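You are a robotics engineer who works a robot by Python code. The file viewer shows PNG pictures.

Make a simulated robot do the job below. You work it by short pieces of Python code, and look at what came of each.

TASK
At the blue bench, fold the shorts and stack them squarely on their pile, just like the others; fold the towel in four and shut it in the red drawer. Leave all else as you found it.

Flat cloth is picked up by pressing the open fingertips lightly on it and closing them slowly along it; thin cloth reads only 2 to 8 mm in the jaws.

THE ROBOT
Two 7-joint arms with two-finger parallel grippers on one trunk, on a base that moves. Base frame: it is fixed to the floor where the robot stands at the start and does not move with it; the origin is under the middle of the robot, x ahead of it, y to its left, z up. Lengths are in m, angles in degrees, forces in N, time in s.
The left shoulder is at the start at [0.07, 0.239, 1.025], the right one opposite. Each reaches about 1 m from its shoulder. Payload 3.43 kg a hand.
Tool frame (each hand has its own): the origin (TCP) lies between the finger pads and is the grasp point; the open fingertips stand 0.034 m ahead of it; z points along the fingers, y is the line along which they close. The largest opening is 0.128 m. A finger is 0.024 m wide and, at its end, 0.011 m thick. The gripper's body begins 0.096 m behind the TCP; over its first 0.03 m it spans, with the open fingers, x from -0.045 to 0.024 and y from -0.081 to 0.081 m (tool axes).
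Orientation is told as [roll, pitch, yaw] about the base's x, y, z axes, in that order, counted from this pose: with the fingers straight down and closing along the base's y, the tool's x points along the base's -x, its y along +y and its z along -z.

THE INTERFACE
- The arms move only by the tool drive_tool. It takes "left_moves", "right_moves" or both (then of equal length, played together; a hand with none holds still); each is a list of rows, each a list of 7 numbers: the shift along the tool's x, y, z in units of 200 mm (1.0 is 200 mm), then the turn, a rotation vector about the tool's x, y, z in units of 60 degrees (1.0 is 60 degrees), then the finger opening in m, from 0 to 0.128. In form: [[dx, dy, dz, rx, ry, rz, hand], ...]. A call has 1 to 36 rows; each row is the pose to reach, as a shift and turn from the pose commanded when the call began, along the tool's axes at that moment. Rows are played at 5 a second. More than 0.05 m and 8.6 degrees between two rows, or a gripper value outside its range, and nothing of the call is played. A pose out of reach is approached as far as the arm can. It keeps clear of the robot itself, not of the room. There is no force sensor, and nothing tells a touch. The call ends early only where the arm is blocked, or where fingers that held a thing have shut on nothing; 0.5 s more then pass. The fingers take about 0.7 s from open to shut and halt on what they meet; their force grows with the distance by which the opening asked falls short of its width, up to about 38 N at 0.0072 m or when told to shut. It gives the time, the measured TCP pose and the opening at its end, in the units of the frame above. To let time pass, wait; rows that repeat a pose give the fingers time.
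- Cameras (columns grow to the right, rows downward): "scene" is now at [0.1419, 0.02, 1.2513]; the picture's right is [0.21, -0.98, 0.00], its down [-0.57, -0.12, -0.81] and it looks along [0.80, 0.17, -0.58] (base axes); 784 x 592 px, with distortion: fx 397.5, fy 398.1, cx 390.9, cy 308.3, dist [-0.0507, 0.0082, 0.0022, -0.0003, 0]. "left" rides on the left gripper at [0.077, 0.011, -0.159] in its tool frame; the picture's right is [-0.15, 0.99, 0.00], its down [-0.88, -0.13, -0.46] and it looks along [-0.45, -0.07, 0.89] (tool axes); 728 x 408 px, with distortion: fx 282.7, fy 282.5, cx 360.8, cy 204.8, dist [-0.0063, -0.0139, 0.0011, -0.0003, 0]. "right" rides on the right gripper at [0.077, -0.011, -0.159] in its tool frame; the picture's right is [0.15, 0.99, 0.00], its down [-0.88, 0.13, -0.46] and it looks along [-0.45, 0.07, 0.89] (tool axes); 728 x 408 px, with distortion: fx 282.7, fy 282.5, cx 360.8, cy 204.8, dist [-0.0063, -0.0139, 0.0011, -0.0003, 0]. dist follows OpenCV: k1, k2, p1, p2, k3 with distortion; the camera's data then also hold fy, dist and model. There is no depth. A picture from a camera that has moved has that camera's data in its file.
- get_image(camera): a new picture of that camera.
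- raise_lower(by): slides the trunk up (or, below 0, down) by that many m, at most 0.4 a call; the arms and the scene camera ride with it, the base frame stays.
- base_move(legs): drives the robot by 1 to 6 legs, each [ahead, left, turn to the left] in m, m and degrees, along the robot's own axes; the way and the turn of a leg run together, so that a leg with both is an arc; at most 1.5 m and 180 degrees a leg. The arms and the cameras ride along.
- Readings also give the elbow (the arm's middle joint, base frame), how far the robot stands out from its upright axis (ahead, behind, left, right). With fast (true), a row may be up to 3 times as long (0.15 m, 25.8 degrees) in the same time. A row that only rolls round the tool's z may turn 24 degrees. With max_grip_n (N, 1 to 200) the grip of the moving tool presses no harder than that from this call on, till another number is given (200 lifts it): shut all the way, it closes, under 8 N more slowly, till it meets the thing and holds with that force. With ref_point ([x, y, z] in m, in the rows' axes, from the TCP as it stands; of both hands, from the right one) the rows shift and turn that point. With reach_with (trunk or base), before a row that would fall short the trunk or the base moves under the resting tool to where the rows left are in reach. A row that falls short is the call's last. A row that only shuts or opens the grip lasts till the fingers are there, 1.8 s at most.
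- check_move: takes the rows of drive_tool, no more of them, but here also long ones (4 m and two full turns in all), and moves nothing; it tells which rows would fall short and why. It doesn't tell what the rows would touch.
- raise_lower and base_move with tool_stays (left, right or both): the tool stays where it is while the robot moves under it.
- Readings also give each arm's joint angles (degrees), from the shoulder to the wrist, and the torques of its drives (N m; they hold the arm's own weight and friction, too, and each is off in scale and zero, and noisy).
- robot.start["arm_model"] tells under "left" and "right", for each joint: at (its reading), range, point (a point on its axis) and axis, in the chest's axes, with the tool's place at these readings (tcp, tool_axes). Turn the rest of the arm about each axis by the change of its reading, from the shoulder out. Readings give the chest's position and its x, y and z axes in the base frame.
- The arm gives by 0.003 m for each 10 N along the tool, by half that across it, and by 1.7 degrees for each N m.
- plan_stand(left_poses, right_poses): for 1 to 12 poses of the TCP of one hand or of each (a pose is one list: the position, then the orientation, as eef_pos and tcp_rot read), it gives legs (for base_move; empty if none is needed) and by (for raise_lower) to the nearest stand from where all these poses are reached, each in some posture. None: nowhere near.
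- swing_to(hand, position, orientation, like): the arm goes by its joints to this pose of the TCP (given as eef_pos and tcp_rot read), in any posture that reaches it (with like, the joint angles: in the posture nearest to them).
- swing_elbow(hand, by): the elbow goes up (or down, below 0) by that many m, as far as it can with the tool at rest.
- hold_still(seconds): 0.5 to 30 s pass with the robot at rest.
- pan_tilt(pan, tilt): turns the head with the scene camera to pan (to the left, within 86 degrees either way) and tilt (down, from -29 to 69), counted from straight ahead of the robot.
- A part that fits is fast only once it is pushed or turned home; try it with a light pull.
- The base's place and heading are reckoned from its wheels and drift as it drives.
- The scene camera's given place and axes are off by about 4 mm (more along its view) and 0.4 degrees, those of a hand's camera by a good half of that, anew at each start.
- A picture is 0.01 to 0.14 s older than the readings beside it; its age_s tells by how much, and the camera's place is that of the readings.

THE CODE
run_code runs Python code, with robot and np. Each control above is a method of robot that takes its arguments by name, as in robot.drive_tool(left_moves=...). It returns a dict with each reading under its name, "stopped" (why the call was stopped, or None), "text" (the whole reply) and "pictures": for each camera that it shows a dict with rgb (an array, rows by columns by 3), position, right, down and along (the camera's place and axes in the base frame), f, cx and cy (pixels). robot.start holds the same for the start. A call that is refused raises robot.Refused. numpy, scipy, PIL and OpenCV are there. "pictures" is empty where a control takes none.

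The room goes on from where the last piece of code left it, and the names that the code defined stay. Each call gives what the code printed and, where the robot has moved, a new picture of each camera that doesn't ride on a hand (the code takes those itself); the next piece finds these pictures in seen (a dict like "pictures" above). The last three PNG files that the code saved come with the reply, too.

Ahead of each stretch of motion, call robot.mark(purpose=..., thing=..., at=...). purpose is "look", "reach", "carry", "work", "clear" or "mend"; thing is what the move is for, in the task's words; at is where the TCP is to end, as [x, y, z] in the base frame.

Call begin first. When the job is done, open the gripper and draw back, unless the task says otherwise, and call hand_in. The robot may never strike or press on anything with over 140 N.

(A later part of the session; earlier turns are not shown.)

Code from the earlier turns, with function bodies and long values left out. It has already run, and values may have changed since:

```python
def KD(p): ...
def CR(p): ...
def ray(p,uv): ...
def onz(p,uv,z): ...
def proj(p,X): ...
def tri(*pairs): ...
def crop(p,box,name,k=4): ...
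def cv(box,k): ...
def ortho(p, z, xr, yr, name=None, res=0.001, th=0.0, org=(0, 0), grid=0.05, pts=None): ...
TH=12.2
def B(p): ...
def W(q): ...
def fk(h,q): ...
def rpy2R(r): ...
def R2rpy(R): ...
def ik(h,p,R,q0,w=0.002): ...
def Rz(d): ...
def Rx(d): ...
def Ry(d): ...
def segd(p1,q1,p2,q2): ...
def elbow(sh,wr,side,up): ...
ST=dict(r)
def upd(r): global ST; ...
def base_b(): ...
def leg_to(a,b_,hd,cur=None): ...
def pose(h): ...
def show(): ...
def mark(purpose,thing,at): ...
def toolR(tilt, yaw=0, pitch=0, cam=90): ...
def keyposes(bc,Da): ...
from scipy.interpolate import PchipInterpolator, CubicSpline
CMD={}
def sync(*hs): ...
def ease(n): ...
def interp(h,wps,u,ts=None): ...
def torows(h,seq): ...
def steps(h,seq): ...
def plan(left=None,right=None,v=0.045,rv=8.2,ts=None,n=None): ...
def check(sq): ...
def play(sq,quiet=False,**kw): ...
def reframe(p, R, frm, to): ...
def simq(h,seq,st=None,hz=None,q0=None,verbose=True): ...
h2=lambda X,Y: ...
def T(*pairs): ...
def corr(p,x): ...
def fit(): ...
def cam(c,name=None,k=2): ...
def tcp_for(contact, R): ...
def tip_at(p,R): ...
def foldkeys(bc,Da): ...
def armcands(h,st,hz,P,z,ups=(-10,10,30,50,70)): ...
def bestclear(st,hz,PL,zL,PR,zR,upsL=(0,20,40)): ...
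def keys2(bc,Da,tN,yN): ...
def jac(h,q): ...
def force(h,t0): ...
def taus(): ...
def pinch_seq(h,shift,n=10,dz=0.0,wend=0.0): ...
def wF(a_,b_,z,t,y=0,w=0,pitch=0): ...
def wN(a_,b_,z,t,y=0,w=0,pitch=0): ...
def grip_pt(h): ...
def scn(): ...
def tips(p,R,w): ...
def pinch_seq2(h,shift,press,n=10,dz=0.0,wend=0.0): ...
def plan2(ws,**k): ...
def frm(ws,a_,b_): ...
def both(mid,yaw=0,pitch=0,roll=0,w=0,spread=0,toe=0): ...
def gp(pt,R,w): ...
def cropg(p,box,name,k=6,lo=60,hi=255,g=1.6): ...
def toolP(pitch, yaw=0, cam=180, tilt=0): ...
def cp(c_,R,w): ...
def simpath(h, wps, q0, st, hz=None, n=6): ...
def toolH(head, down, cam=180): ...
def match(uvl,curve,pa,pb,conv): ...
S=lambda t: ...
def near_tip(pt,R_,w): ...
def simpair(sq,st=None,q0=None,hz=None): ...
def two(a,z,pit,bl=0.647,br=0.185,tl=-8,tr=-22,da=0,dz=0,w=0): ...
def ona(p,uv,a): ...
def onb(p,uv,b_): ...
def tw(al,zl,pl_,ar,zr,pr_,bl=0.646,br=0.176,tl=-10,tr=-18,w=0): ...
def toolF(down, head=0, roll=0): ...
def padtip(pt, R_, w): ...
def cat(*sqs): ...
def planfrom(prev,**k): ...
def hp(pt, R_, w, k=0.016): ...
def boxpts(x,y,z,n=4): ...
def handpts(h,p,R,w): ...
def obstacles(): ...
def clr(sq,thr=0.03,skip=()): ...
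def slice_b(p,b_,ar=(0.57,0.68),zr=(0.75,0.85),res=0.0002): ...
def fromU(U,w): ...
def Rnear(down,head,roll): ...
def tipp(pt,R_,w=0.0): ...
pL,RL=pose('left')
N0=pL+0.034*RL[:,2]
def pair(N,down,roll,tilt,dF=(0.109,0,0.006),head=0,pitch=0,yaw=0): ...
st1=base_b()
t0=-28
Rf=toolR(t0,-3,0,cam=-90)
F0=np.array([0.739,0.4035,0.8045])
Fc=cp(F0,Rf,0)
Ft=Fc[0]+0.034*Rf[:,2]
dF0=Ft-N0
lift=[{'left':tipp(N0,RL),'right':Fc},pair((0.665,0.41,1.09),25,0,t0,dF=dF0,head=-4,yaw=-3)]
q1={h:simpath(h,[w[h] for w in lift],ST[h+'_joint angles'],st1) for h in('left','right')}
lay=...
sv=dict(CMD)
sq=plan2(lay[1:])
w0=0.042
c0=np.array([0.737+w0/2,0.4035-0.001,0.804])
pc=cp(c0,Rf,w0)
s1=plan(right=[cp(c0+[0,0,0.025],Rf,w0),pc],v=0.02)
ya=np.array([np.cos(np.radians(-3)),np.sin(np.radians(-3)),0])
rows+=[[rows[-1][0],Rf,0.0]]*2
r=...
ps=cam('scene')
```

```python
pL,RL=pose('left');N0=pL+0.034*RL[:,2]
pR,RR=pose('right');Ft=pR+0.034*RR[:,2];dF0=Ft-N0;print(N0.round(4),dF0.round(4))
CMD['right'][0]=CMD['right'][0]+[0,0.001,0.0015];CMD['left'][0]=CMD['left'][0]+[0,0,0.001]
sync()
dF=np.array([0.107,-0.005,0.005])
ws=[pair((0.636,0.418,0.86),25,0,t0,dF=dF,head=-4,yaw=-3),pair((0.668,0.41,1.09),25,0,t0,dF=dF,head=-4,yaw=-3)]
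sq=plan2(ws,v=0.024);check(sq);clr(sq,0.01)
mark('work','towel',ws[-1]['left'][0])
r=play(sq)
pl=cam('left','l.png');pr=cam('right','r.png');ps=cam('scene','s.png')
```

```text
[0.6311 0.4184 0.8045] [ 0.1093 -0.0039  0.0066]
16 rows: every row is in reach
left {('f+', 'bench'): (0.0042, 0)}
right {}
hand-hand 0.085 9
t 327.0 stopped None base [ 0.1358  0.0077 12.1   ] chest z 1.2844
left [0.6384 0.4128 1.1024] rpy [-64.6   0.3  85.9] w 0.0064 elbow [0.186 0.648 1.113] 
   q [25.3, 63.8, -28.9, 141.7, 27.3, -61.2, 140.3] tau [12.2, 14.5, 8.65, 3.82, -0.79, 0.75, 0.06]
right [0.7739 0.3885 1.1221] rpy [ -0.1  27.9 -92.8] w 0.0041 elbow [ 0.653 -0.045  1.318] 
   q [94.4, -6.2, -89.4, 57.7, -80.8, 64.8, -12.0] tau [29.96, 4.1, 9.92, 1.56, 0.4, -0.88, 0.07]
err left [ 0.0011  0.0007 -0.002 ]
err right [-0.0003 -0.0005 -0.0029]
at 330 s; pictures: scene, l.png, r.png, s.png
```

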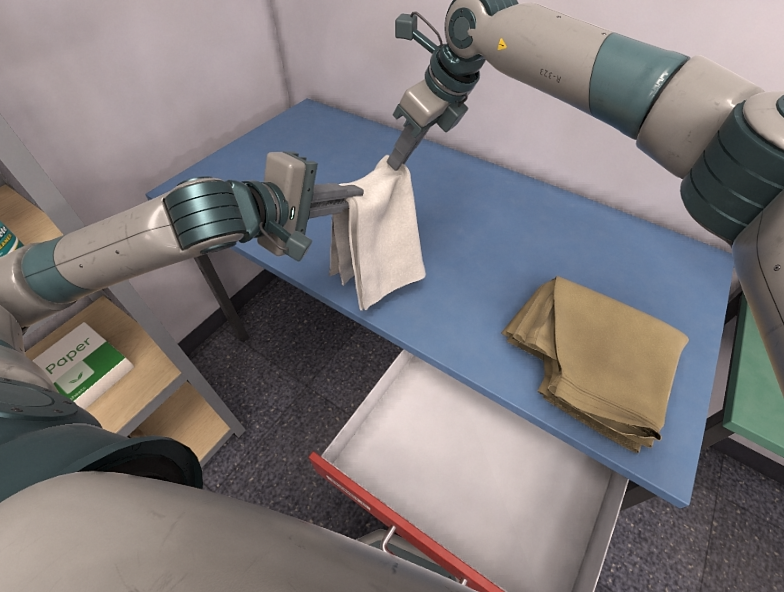

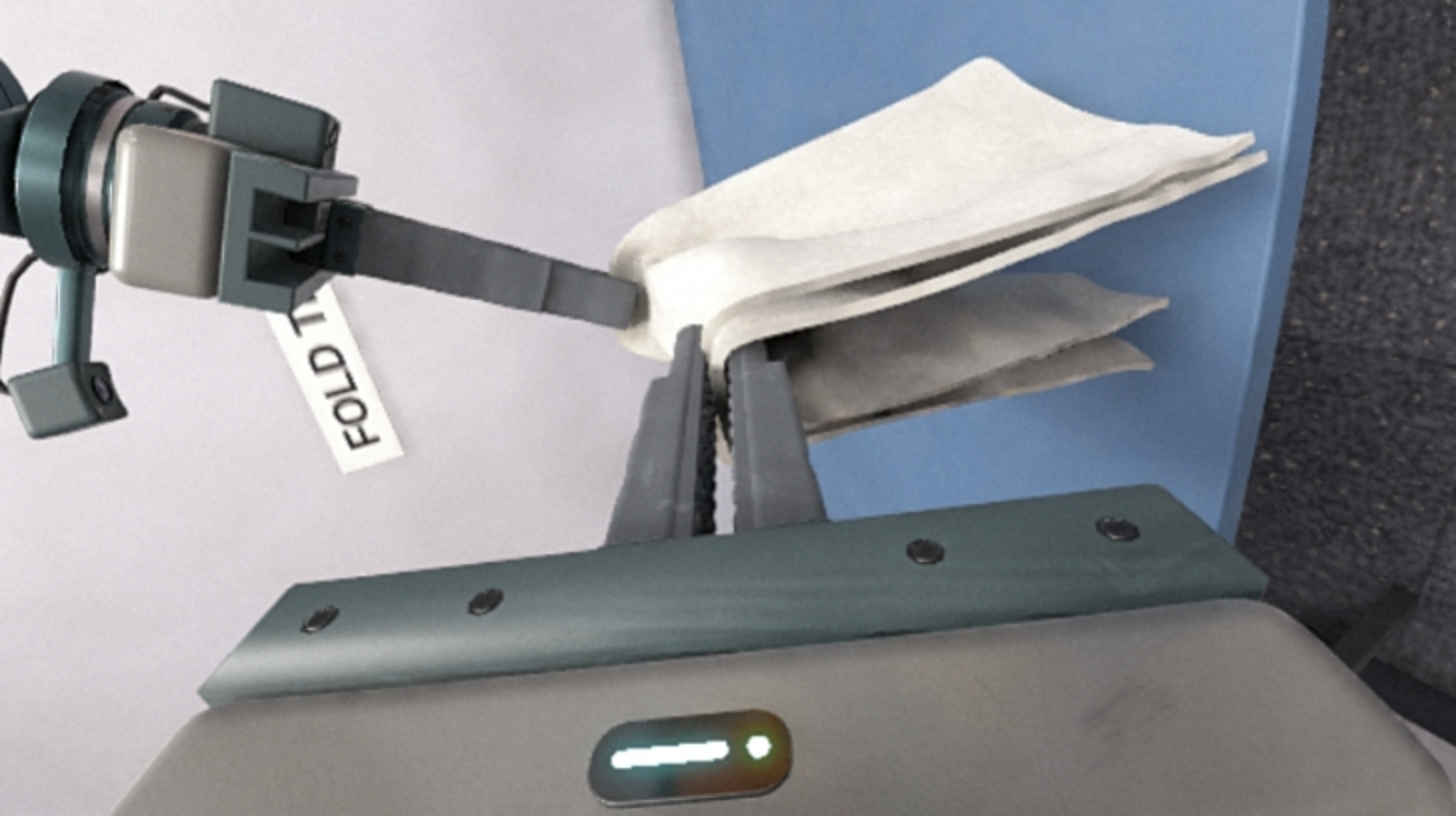

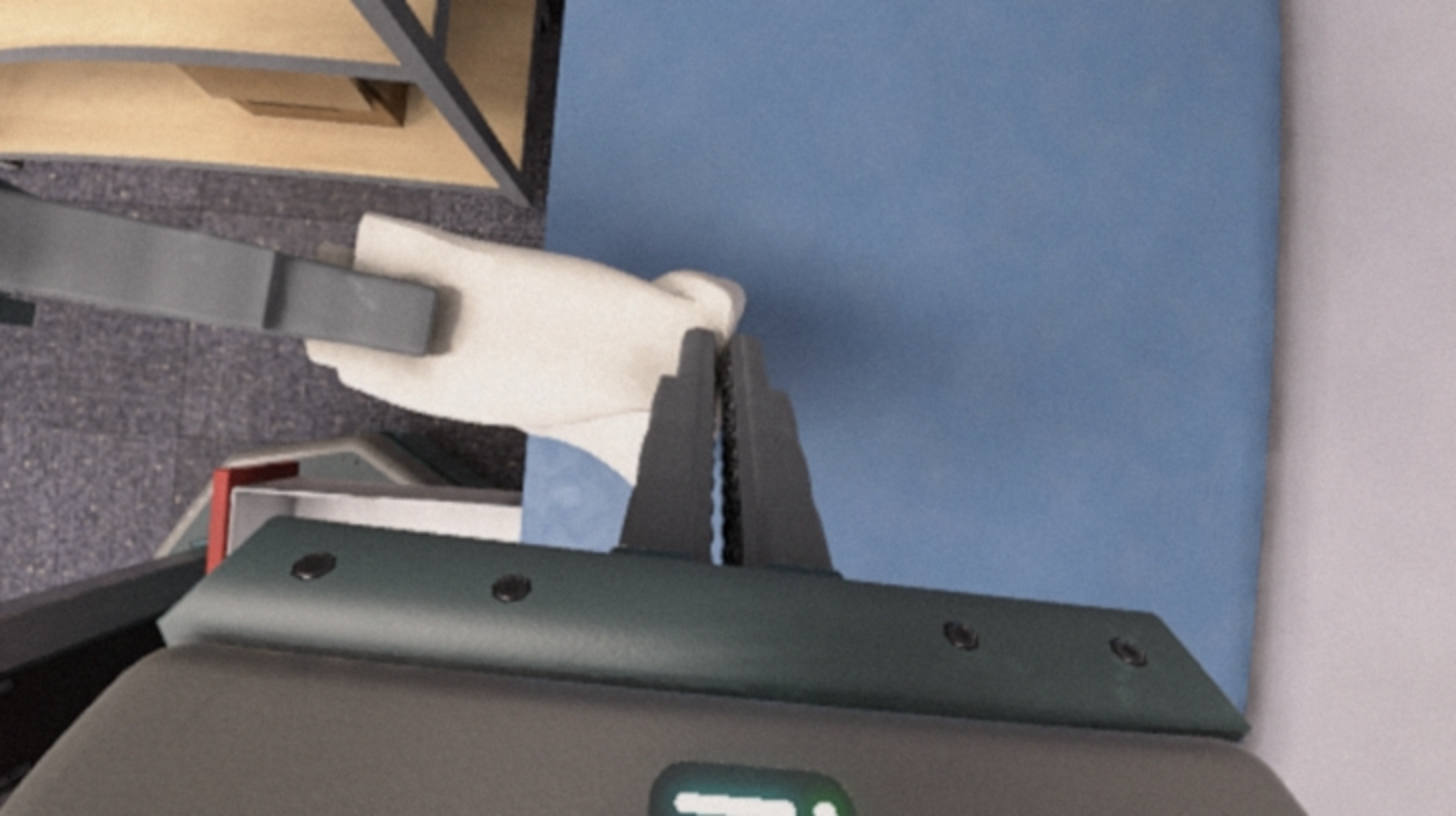

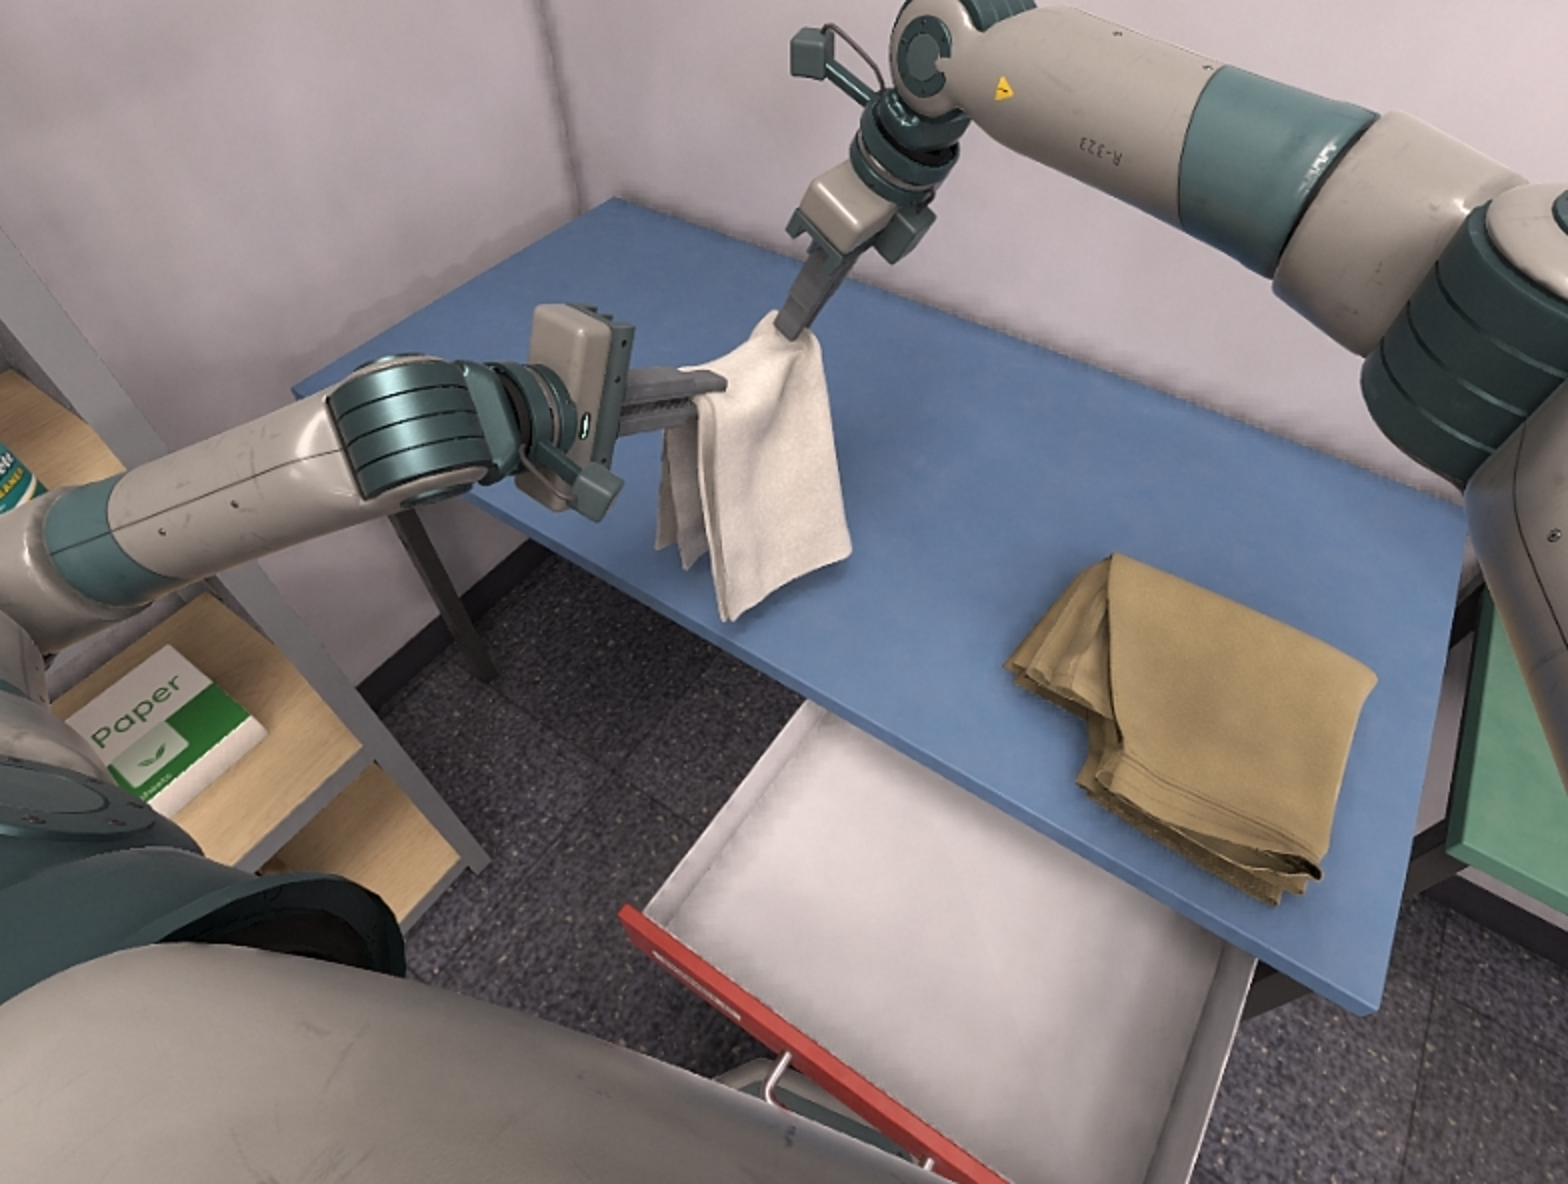

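```python
for nm,l,s in (('R outer near',(1252,137),(733,621)),('R inner near',(1265,155),(724,620)),('R far',(985,58),(851,553)),('L inner near',(1167,302),(684,570)),('L outer near',(1152,365),(656,548))):
    print(nm,T((pl,h2(*l)),(ps,h2(*s))))
pL,RL=pose('left');print(pL+0.034*RL[:,2]);pR,RR=pose('right');print(pR+0.034*RR[:,2])
```

```text
R outer near (array([0.6277, 0.3718, 0.8451]), [0.0002, 0.0002])
R inner near (array([0.6216, 0.3791, 0.8474]), [0.0009, 0.0009])
R far (array([0.762 , 0.3149, 0.8584]), [0.002, 0.002])
L inner near (array([0.6407, 0.4418, 0.8673]), [0.0013, 0.0013])
L outer near (array([0.6219, 0.4575, 0.9081]), [0.0011, 0.0011])
[0.669  0.4106 1.0878]
[0.7746 0.4044 1.0921]
at 330 s; pictures: none, as the robot has not moved
```

```python
lg=leg_to(-0.092,0.008,12.1);print(lg)
mark('carry','towel',(0.43,0.0,0.75))
r=upd(robot.base_move(legs=[lg]));sync();show()
pl=cam('left','l.png');pr=cam('right','r.png');ps=cam('scene','s.png')
```

```text
[-0.222660898626973, 0.04806390748014709, -1.7763568394002505e-15]
t 332.6 stopped None base [-0.0846  0.006  12.4   ] chest z 1.2844
left [0.4148 0.413  1.1021] rpy [-64.6   0.3  85.9] w 0.0064 elbow [-0.038  0.649  1.113] 
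   q [25.3, 63.7, -29.0, 141.8, 27.2, -61.3, 140.3] tau [12.48, 15.41, 9.02, 4.09, -0.73, 0.75, 0.0]
right [0.55   0.3892 1.123 ] rpy [  0.1  28.1 -93.2] w 0.0041 elbow [ 0.431 -0.046  1.319] 
   q [94.6, -5.9, -89.6, 58.5, -81.2, 64.4, -10.9] tau [29.66, 4.38, 9.44, 1.51, 0.25, -1.07, 0.12]
at 335 s; pictures: scene, l.png, r.png, s.png
```

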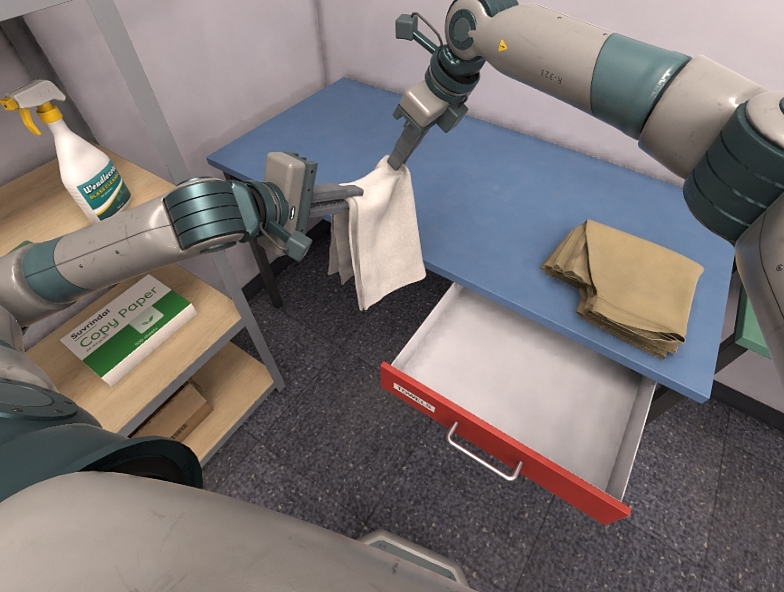

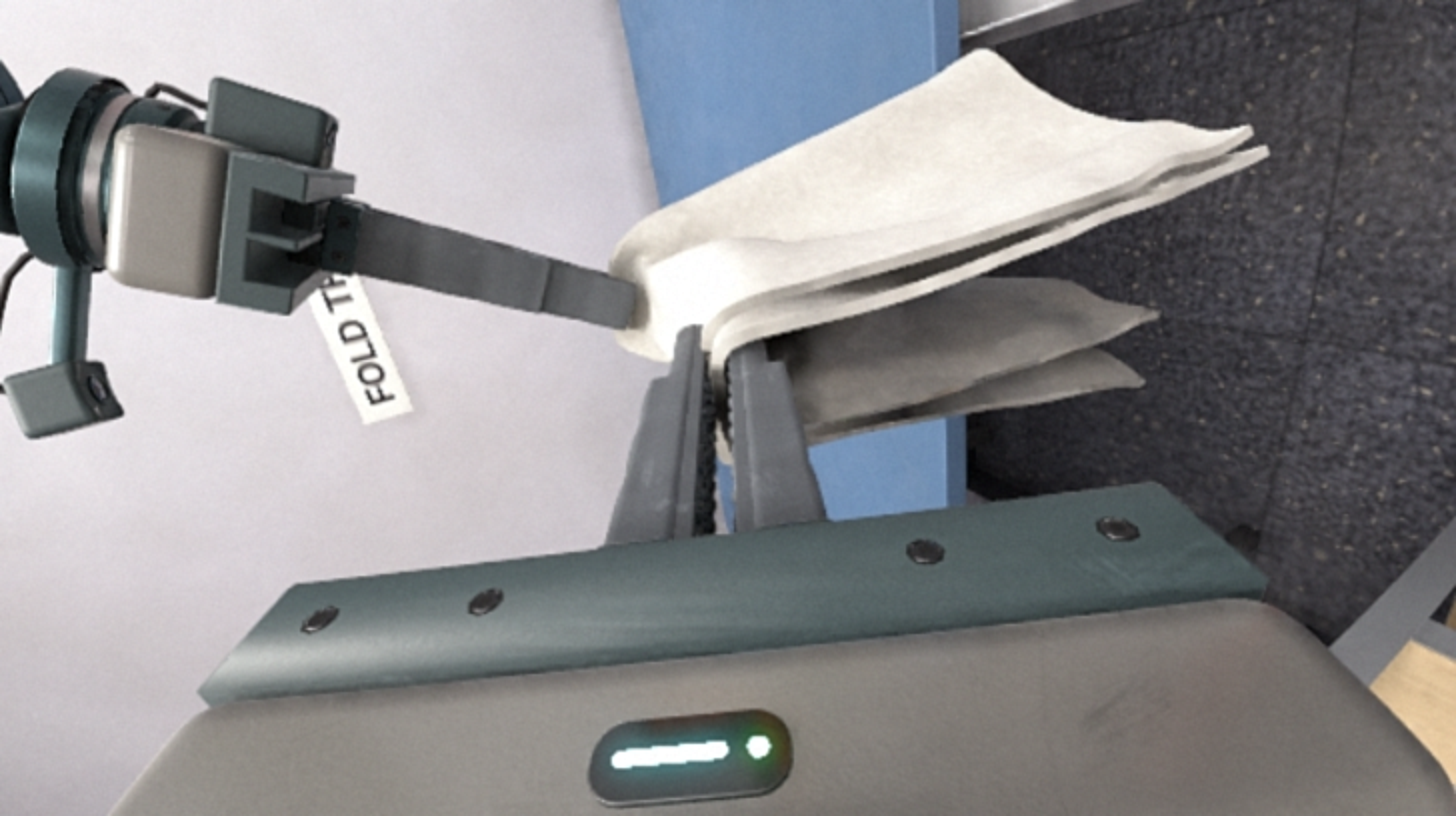

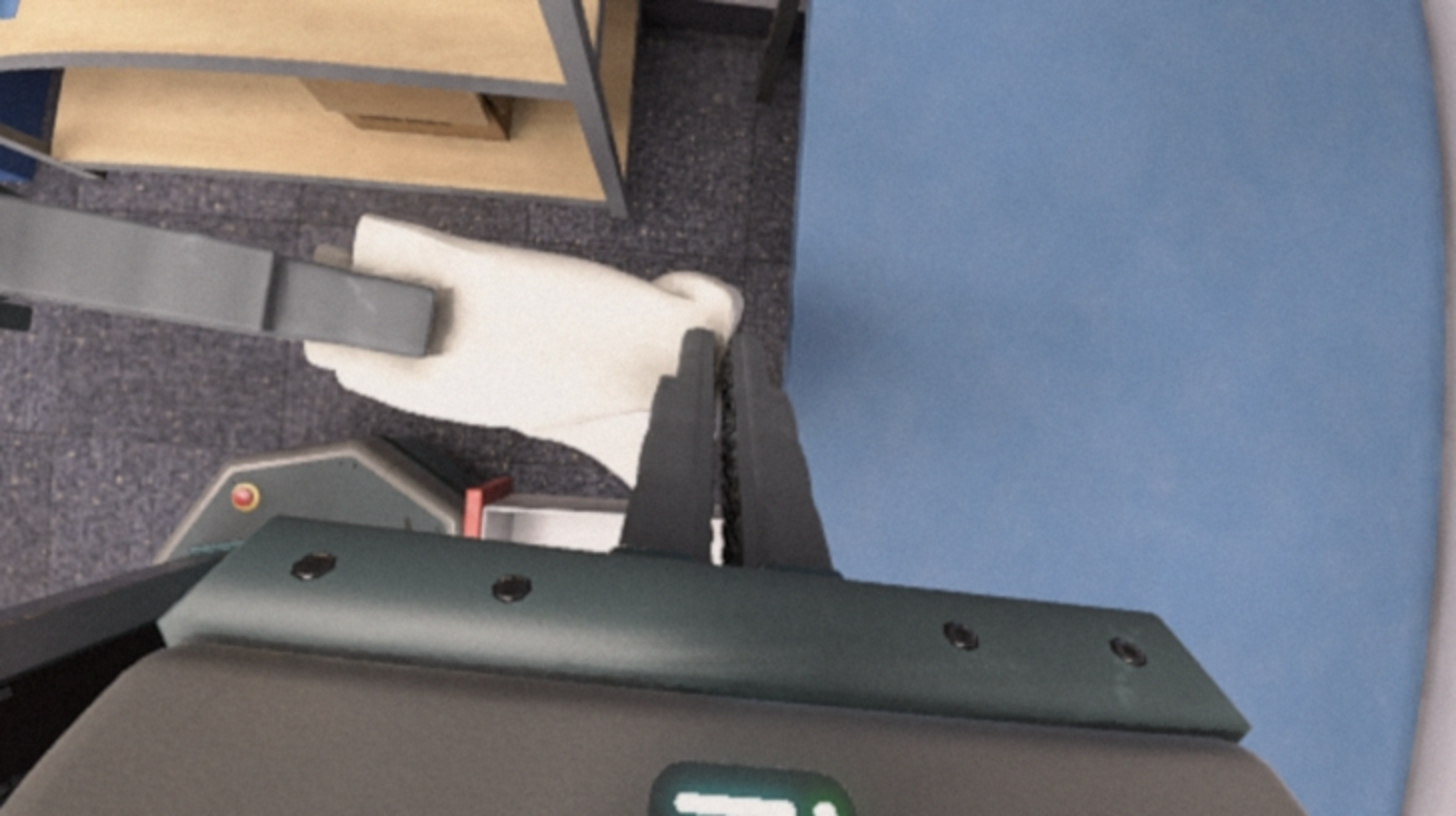

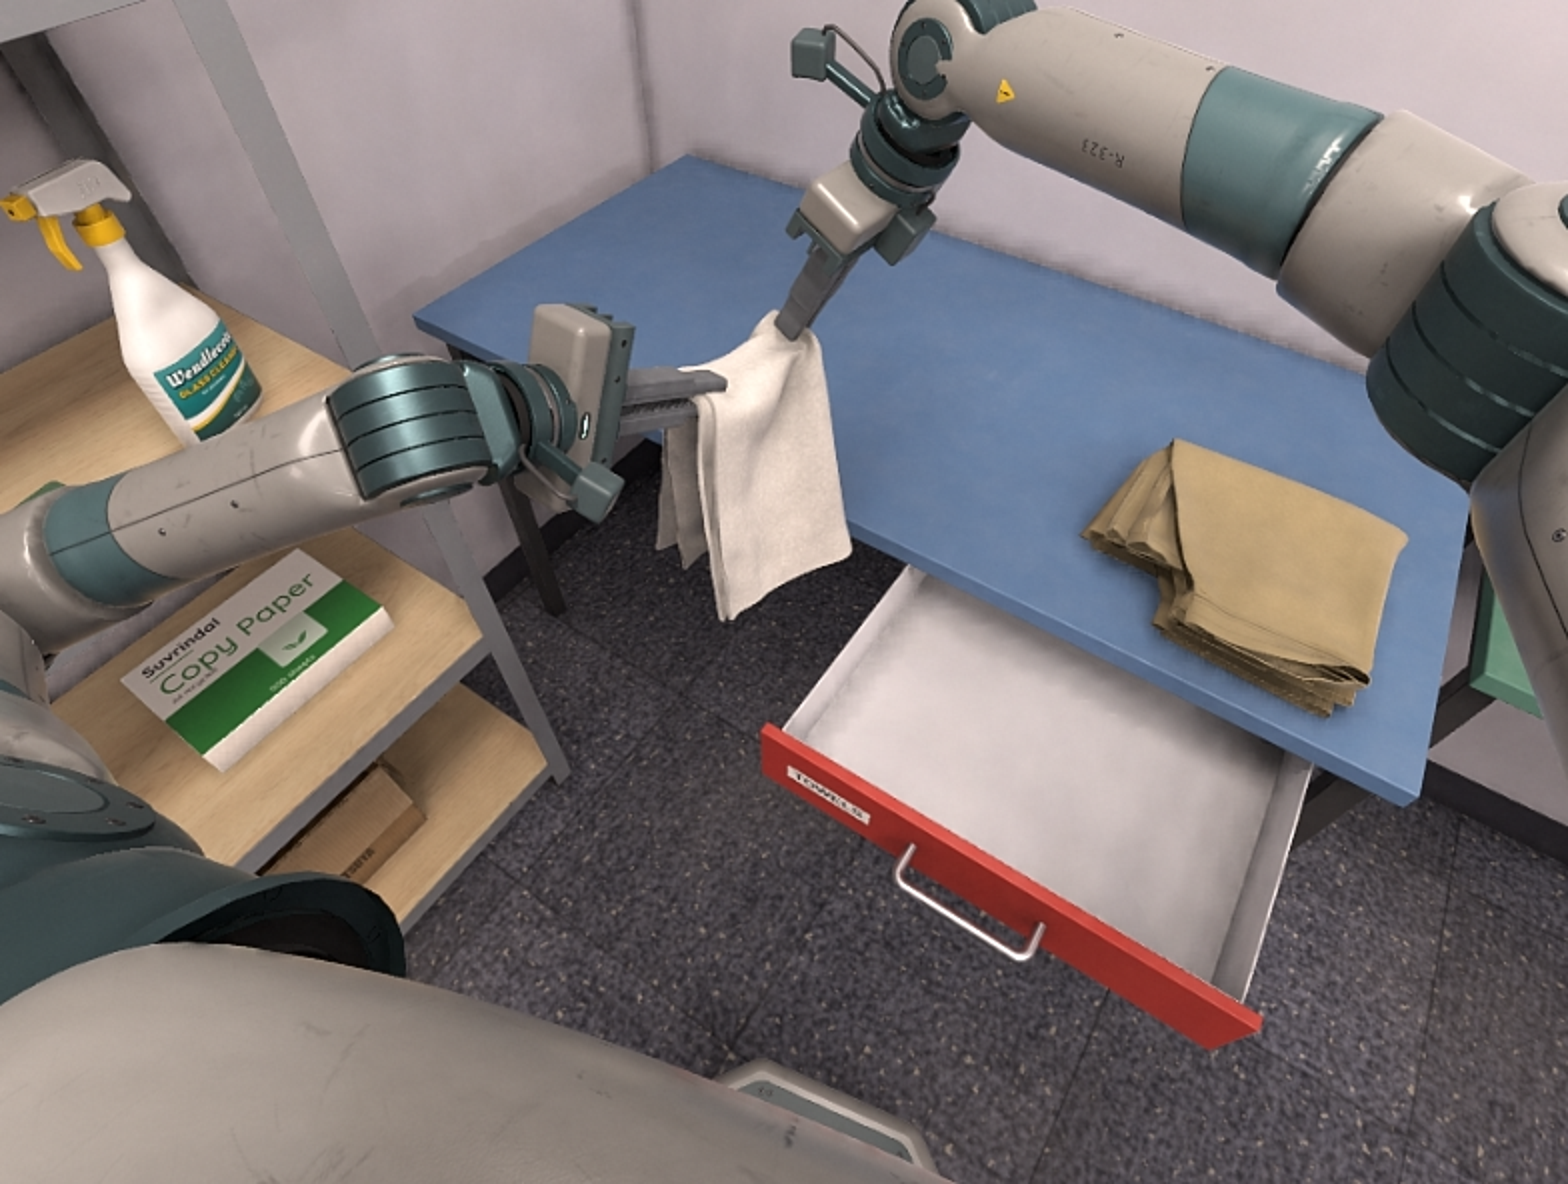

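```python
for nm,uv,z in (('panel TL outer',(762,731),0.77),('panel TR outer',(1256,1029),0.77),('lwall front',(783,727),0.761),('lwall back',(908,566),0.761),('rwall front',(1244,1001),0.761),('rwall back',(1313,768),0.761),('bench corner',(1419,795),0.80),('bench edge',(960,565),0.80),('floor FR',(1213,975),0.687),('floor L',(920,610),0.687)):
    print(nm,B(onz(ps,h2(*uv),z)).round(3))
for nm,l,s in (('R outer near',(1250,130),(733,619)),('R far',(985,49),(851,553)),('L inner near',(1158,314),(684,569)),('L outer near',(1143,382),(657,548))):
    print(nm,T((pl,h2(*l)),(ps,h2(*s))))
pL,RL=pose('left');N1=pL+0.034*RL[:,2];pR,RR=pose('right');F1=pR+0.034*RR[:,2];print(N1,F1-N1)
d0=np.array([0.106,-0.004,0.005]);d1=np.array([0.106,0,0.003])
ws=[pair((0.452,0.412,1.0),25,0,t0,dF=d0,head=-3,yaw=-2),
    pair((0.456,0.37,0.925),26,0,t0,dF=d0,head=-2),
    pair((0.458,0.26,0.89),29,8,t0-2,dF=d1,pitch=2),
    pair((0.458,0.13,0.85),37,40,t0-8,dF=d1,pitch=7),
    pair((0.458,0.05,0.79),45,70,t0-14,dF=d1,pitch=12),
    pair((0.458,-0.012,0.722),52,90,-46,dF=d1,pitch=17)]
sq=plan2(ws,v=0.026);simpair(sq);check(sq);clr(sq,0.04)
```

```text
panel TL outer [0.351 0.3   0.77 ]
panel TR outer [ 0.354 -0.205  0.77 ]
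lwall front [0.372 0.288 0.761]
lwall back [0.641 0.288 0.761]
rwall front [ 0.375 -0.193  0.761]
rwall back [ 0.642 -0.192  0.761]
bench corner [ 0.639 -0.274  0.8  ]
bench edge [0.645 0.227 0.8  ]
floor FR [ 0.416 -0.186  0.687]
floor L [0.647 0.262 0.687]
R outer near (array([0.4001, 0.3687, 0.856 ]), [0.0001, 0.0001])
R far (array([0.5309, 0.312 , 0.8671]), [0.0025, 0.0025])
L inner near (array([0.4309, 0.4556, 0.8475]), [0.0016, 0.0016])
L outer near (array([0.4259, 0.4871, 0.8644]), [0.0006, 0.0006])
[0.4455 0.4107 1.0875] [ 0.1054 -0.0055  0.0055]
left n 35 err 0.0 end [ 36.   4. -85.  95.  -0. -83.  75.] 
   min [ 10.   4. -85.  95. -13. -87.  75.] max [ 36.  63. -29. 139.  27. -51. 140.] maxstep [3. 3. 3. 3. 4. 3. 3.] elbow [0.18 0.31 0.94] elb b max 0.64
right n 35 err 0.0 end [ 51.  46. -90.  85. -77.  18. -72.] 
   min [  51.   -9. -100.   50. -102.   17.  -72.] max [ 93.  46. -90.  94. -77.  65. -14.] maxstep [3. 3. 3. 4. 5. 3. 9.] elbow [ 0.34 -0.44  1.08] elb b max -0.03
dist [0.111 0.112 0.112 0.114 0.114 0.115 0.118 0.118 0.118 0.117 0.115 0.113
 0.111 0.11  0.109 0.109 0.109 0.109] 0.109
35 rows: every row is in reach
left {('f+', 'panel'): (0.0267, 34), ('f-', 'panel'): (0.0267, 34), ('f+', 'floor'): (0.0276, 34), ('f-', 'floor'): (0.0276, 34), ('body', 'panel'): (0.0397, 34)}
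right {('body', 'pile'): (0.035, 27), ('body', 'bench'): (0.0085, 34), ('f-', 'floor'): (0.0259, 34), ('f+', 'floor'): (0.0303, 34), ('body', 'rwall'): (0.0323, 34)}
hand-hand 0.046 34
at 335 s; pictures: scene
```

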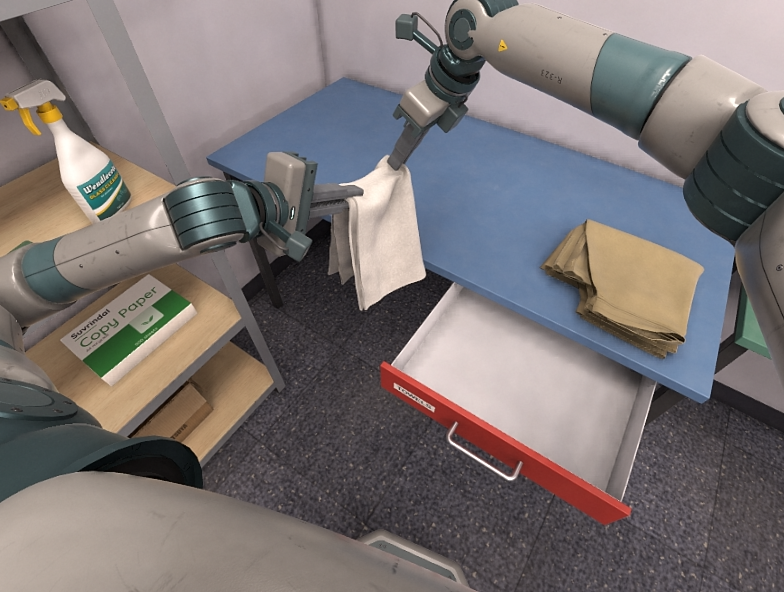

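```python
K_=np.array([ # Na Nb Nz down head roll tilt yaw pitch dFa dFb dFz
 [*N1,25,-4,0,-28,-3,0,*(F1-N1)],
 [0.450,0.42,1.0,25,-3,0,-28,-3,0,0.106,-0.004,0.005],
 [0.452,0.385,0.925,26,-2,0,-28,-2,0,0.106,-0.003,0.005],
 [0.452,0.27,0.885,29,0,8,-30,-2,0,0.106,0,0.004],
 [0.452,0.14,0.845,37,0,40,-36,-7,0,0.106,0,0.004],
 [0.452,0.055,0.785,45,0,70,-42,-13,1,0.106,0,0.003],
 [0.452,-0.015,0.715,52,0,90,-46,-18,3,0.106,0,0.003]])
def kpose(k): return pair(k[:3],k[3],k[5],k[6],dF=k[9:12],head=k[4],pitch=k[8],yaw=k[7])
def kseq(K_,n):
    d=np.r_[0,np.cumsum(np.linalg.norm(np.diff(K_[:,:3],axis=0),axis=1))];d/=d[-1]
    P=PchipInterpolator(d,K_)(np.clip(ease(n),0,1));W_=[kpose(k) for k in P]
    return {h:[list(w[h]) for w in W_] for h in('left','right')}
sq=kseq(K_,28);print([steps(h,sq[h]) for h in sq]);simpair(sq);check(sq);clr(sq,0.04)
```

```text
[(np.float64(0.02792542951024616), np.float64(8.01797123873633)), (np.float64(0.027853510040192358), np.float64(2.252755969260888))]
left n 28 err 0.0 end [ 34.   4. -84.  94.  -2. -83.  74.] 
   min [  9.   4. -84.  94. -13. -86.  74.] max [ 34.  64. -29. 139.  26. -49. 140.] maxstep [3. 4. 4. 4. 4. 4. 5.] elbow [0.17 0.3  0.93] elb b max 0.64
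right n 28 err 0.0 end [  57.   46. -102.   89. -102.    9.  -20.] 
   min [  57.  -10. -102.   49. -106.    9.  -20.] max [ 93.  46. -89.  94. -81.  65. -11.] maxstep [2. 4. 1. 5. 2. 4. 2.] elbow [ 0.35 -0.44  1.1 ] elb b max -0.02
dist [0.111 0.112 0.112 0.112 0.112 0.112 0.111 0.111 0.111 0.11  0.11  0.109
 0.109 0.108] 0.108
28 rows: every row is in reach
left {('f+', 'panel'): (0.0176, 27), ('f-', 'panel'): (0.0176, 27), ('f+', 'floor'): (0.0206, 27), ('f-', 'floor'): (0.0206, 27), ('body', 'panel'): (0.0327, 27)}
right {('body', 'bench'): (0.0326, 27), ('f+', 'floor'): (0.0223, 27), ('f-', 'floor'): (0.0216, 27), ('body', 'rwall'): (0.0333, 27)}
hand-hand 0.037 27
at 335 s; pictures: scene
```

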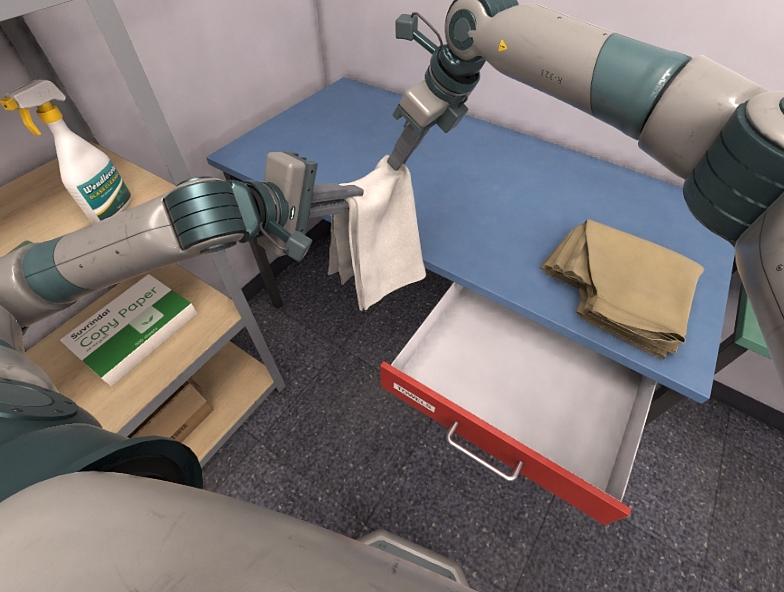

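```python
K_[1:,0]+=0.005
sq=kseq(K_,28)
mark('carry','towel',sq['left'][-1][0])
r=play(sq)
pl=cam('left','l.png');pr=cam('right','r.png');ps=cam('scene','s.png')
```

```text
t 340.8 stopped None base [-0.0846  0.006  12.4   ] chest z 1.285
left [ 0.4368 -0.0166  0.7418] rpy [ -0.1 -38.2   0. ] w 0.0064 elbow [0.176 0.304 0.935] 
   q [34.9, 3.6, -84.9, 94.5, -1.8, -82.9, 75.1] tau [16.78, -6.99, 5.86, 8.12, -0.29, 0.21, -0.09]
right [ 0.5542 -0.0396  0.7405] rpy [   4.1   46.8 -105.1] w 0.0041 elbow [ 0.353 -0.437  1.103] 
   q [56.1, 46.4, -100.6, 89.4, -102.7, 9.7, -20.4] tau [19.9, 10.67, 9.63, 4.32, 0.25, -1.19, 0.11]
err left [ 0.0007 -0.0016  0.    ]
err right [ 0.     -0.0014 -0.0007]
at 341 s; pictures: scene, l.png, r.png, s.png
```

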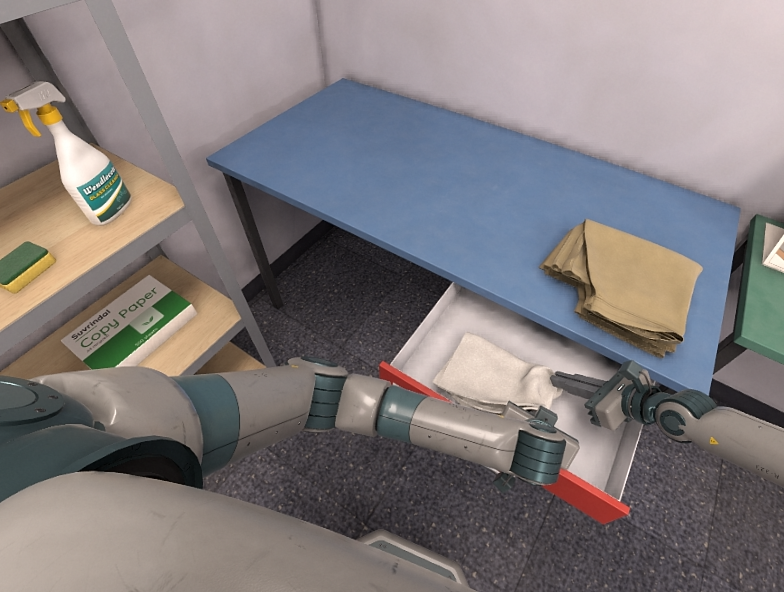

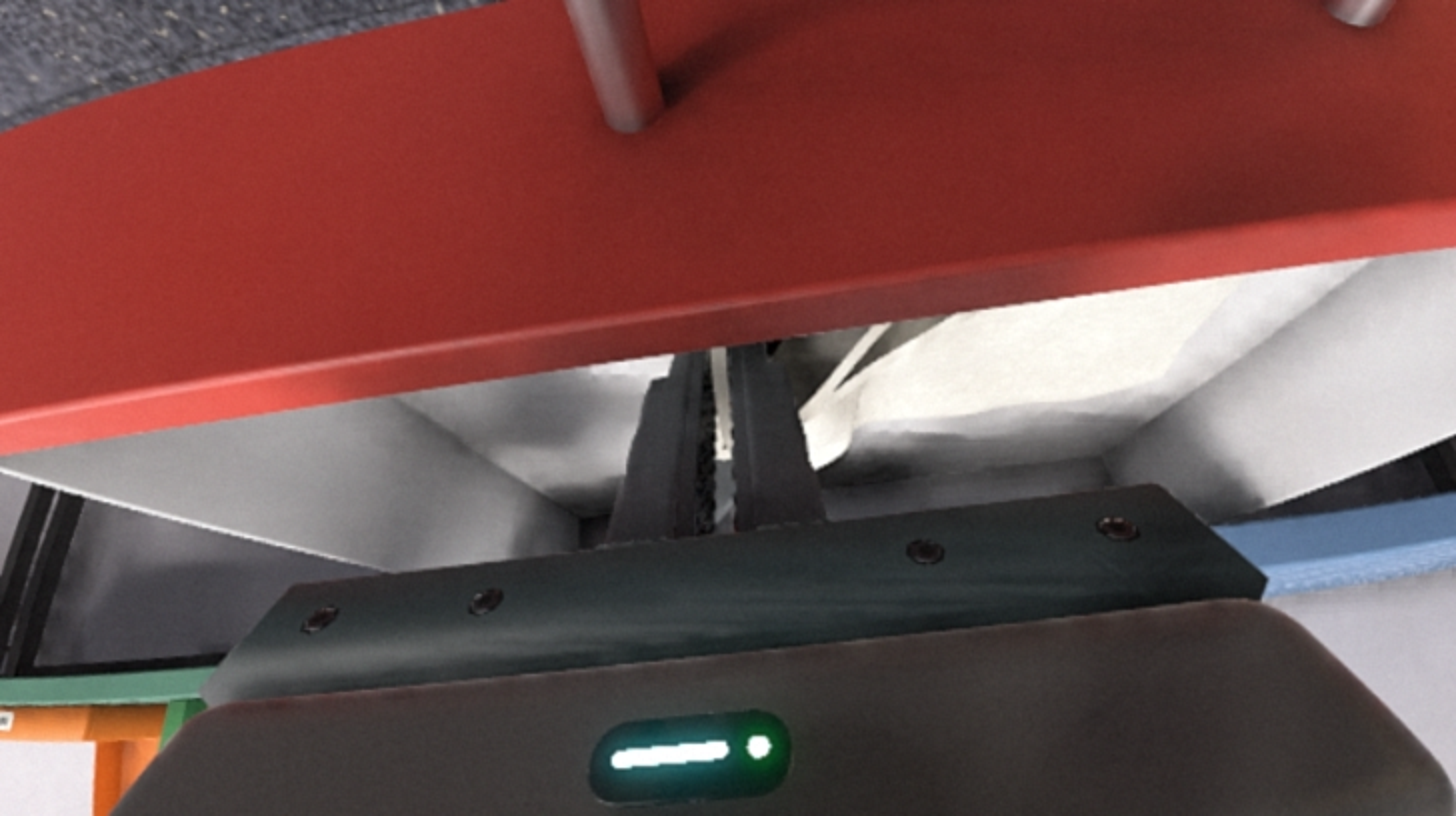

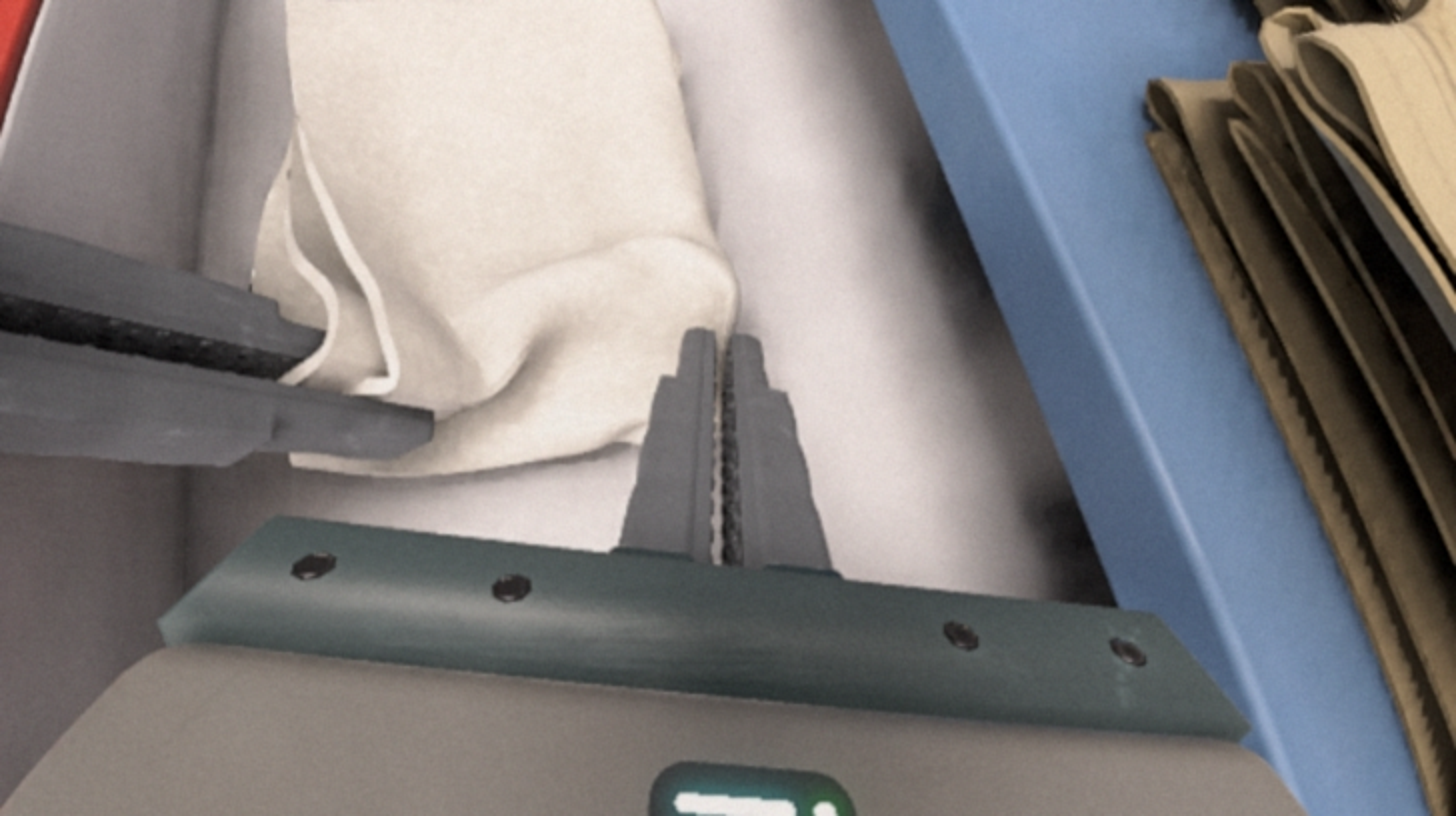

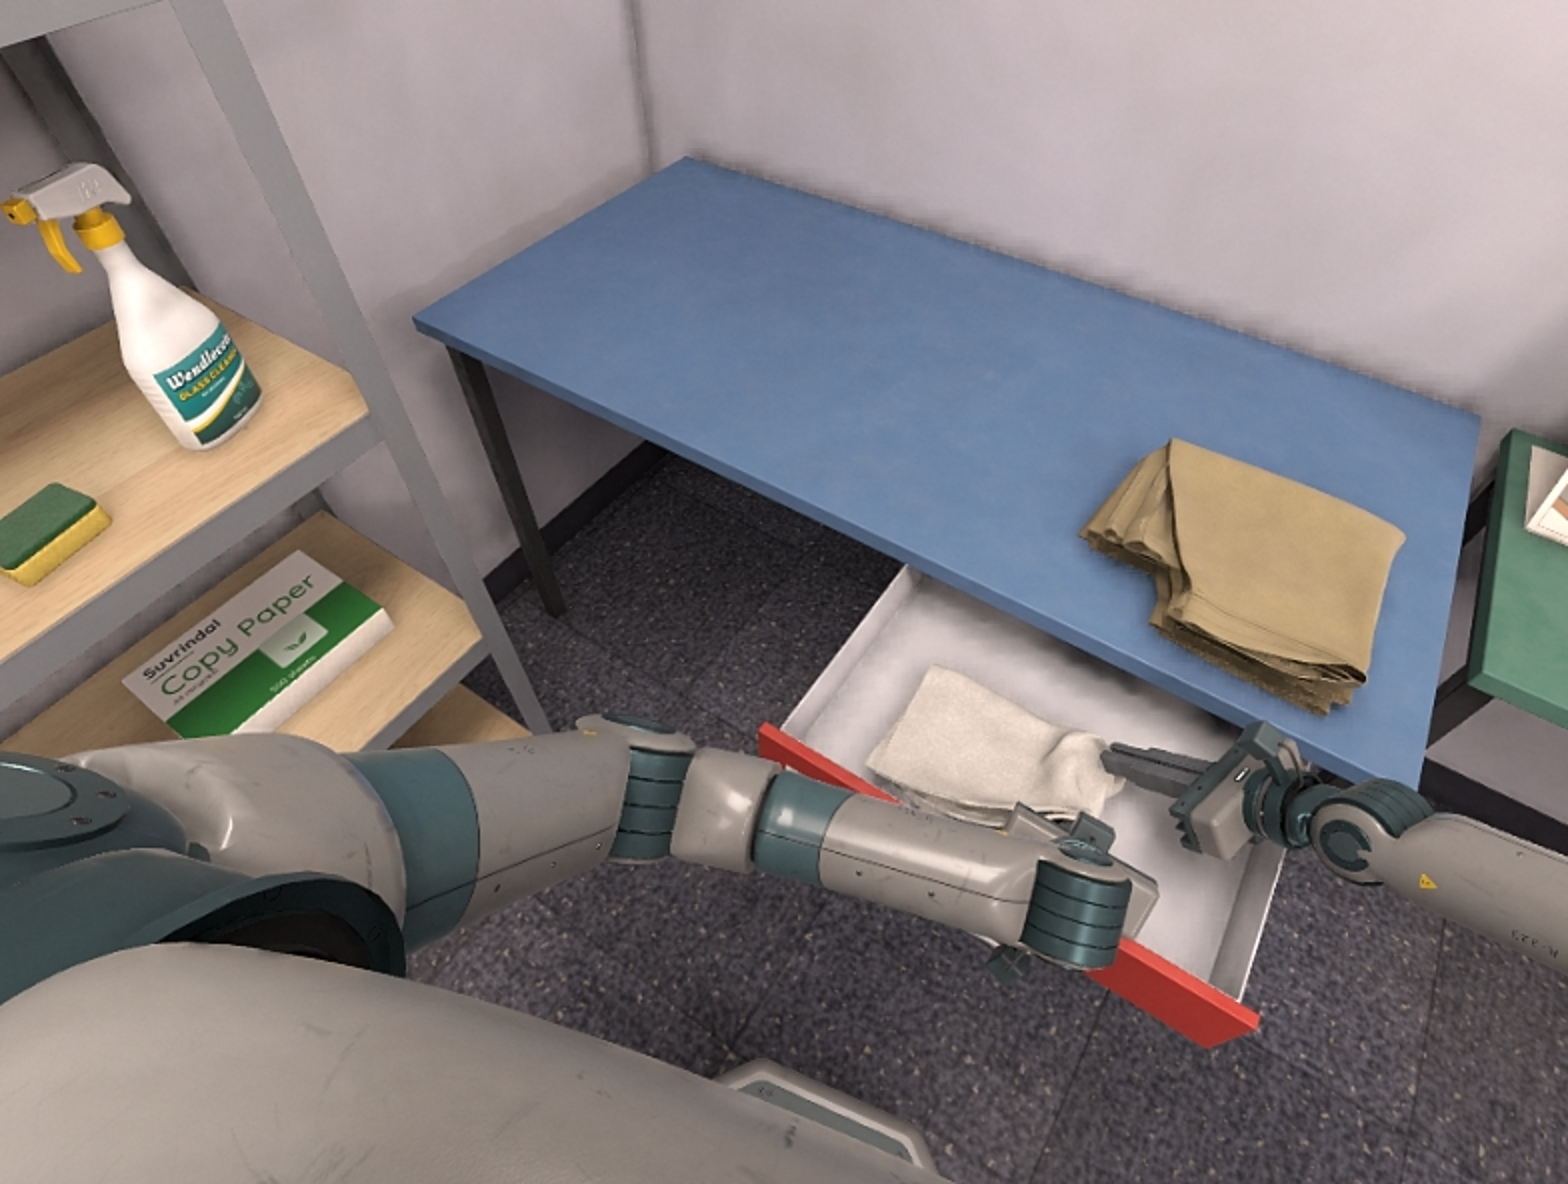

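```python
a_=ortho(ps,0.70,(0.33,0.68),(-0.15,0.32),'o.png',res=0.0004,th=TH)
b_=ortho(pr,0.70,(0.33,0.68),(-0.15,0.32),'o2.png',res=0.0004,th=TH)
crop(ps,(410,310,600,430),'c.png',7)
```

```text
at 341 s; pictures: o.png, o2.png, c.png
```

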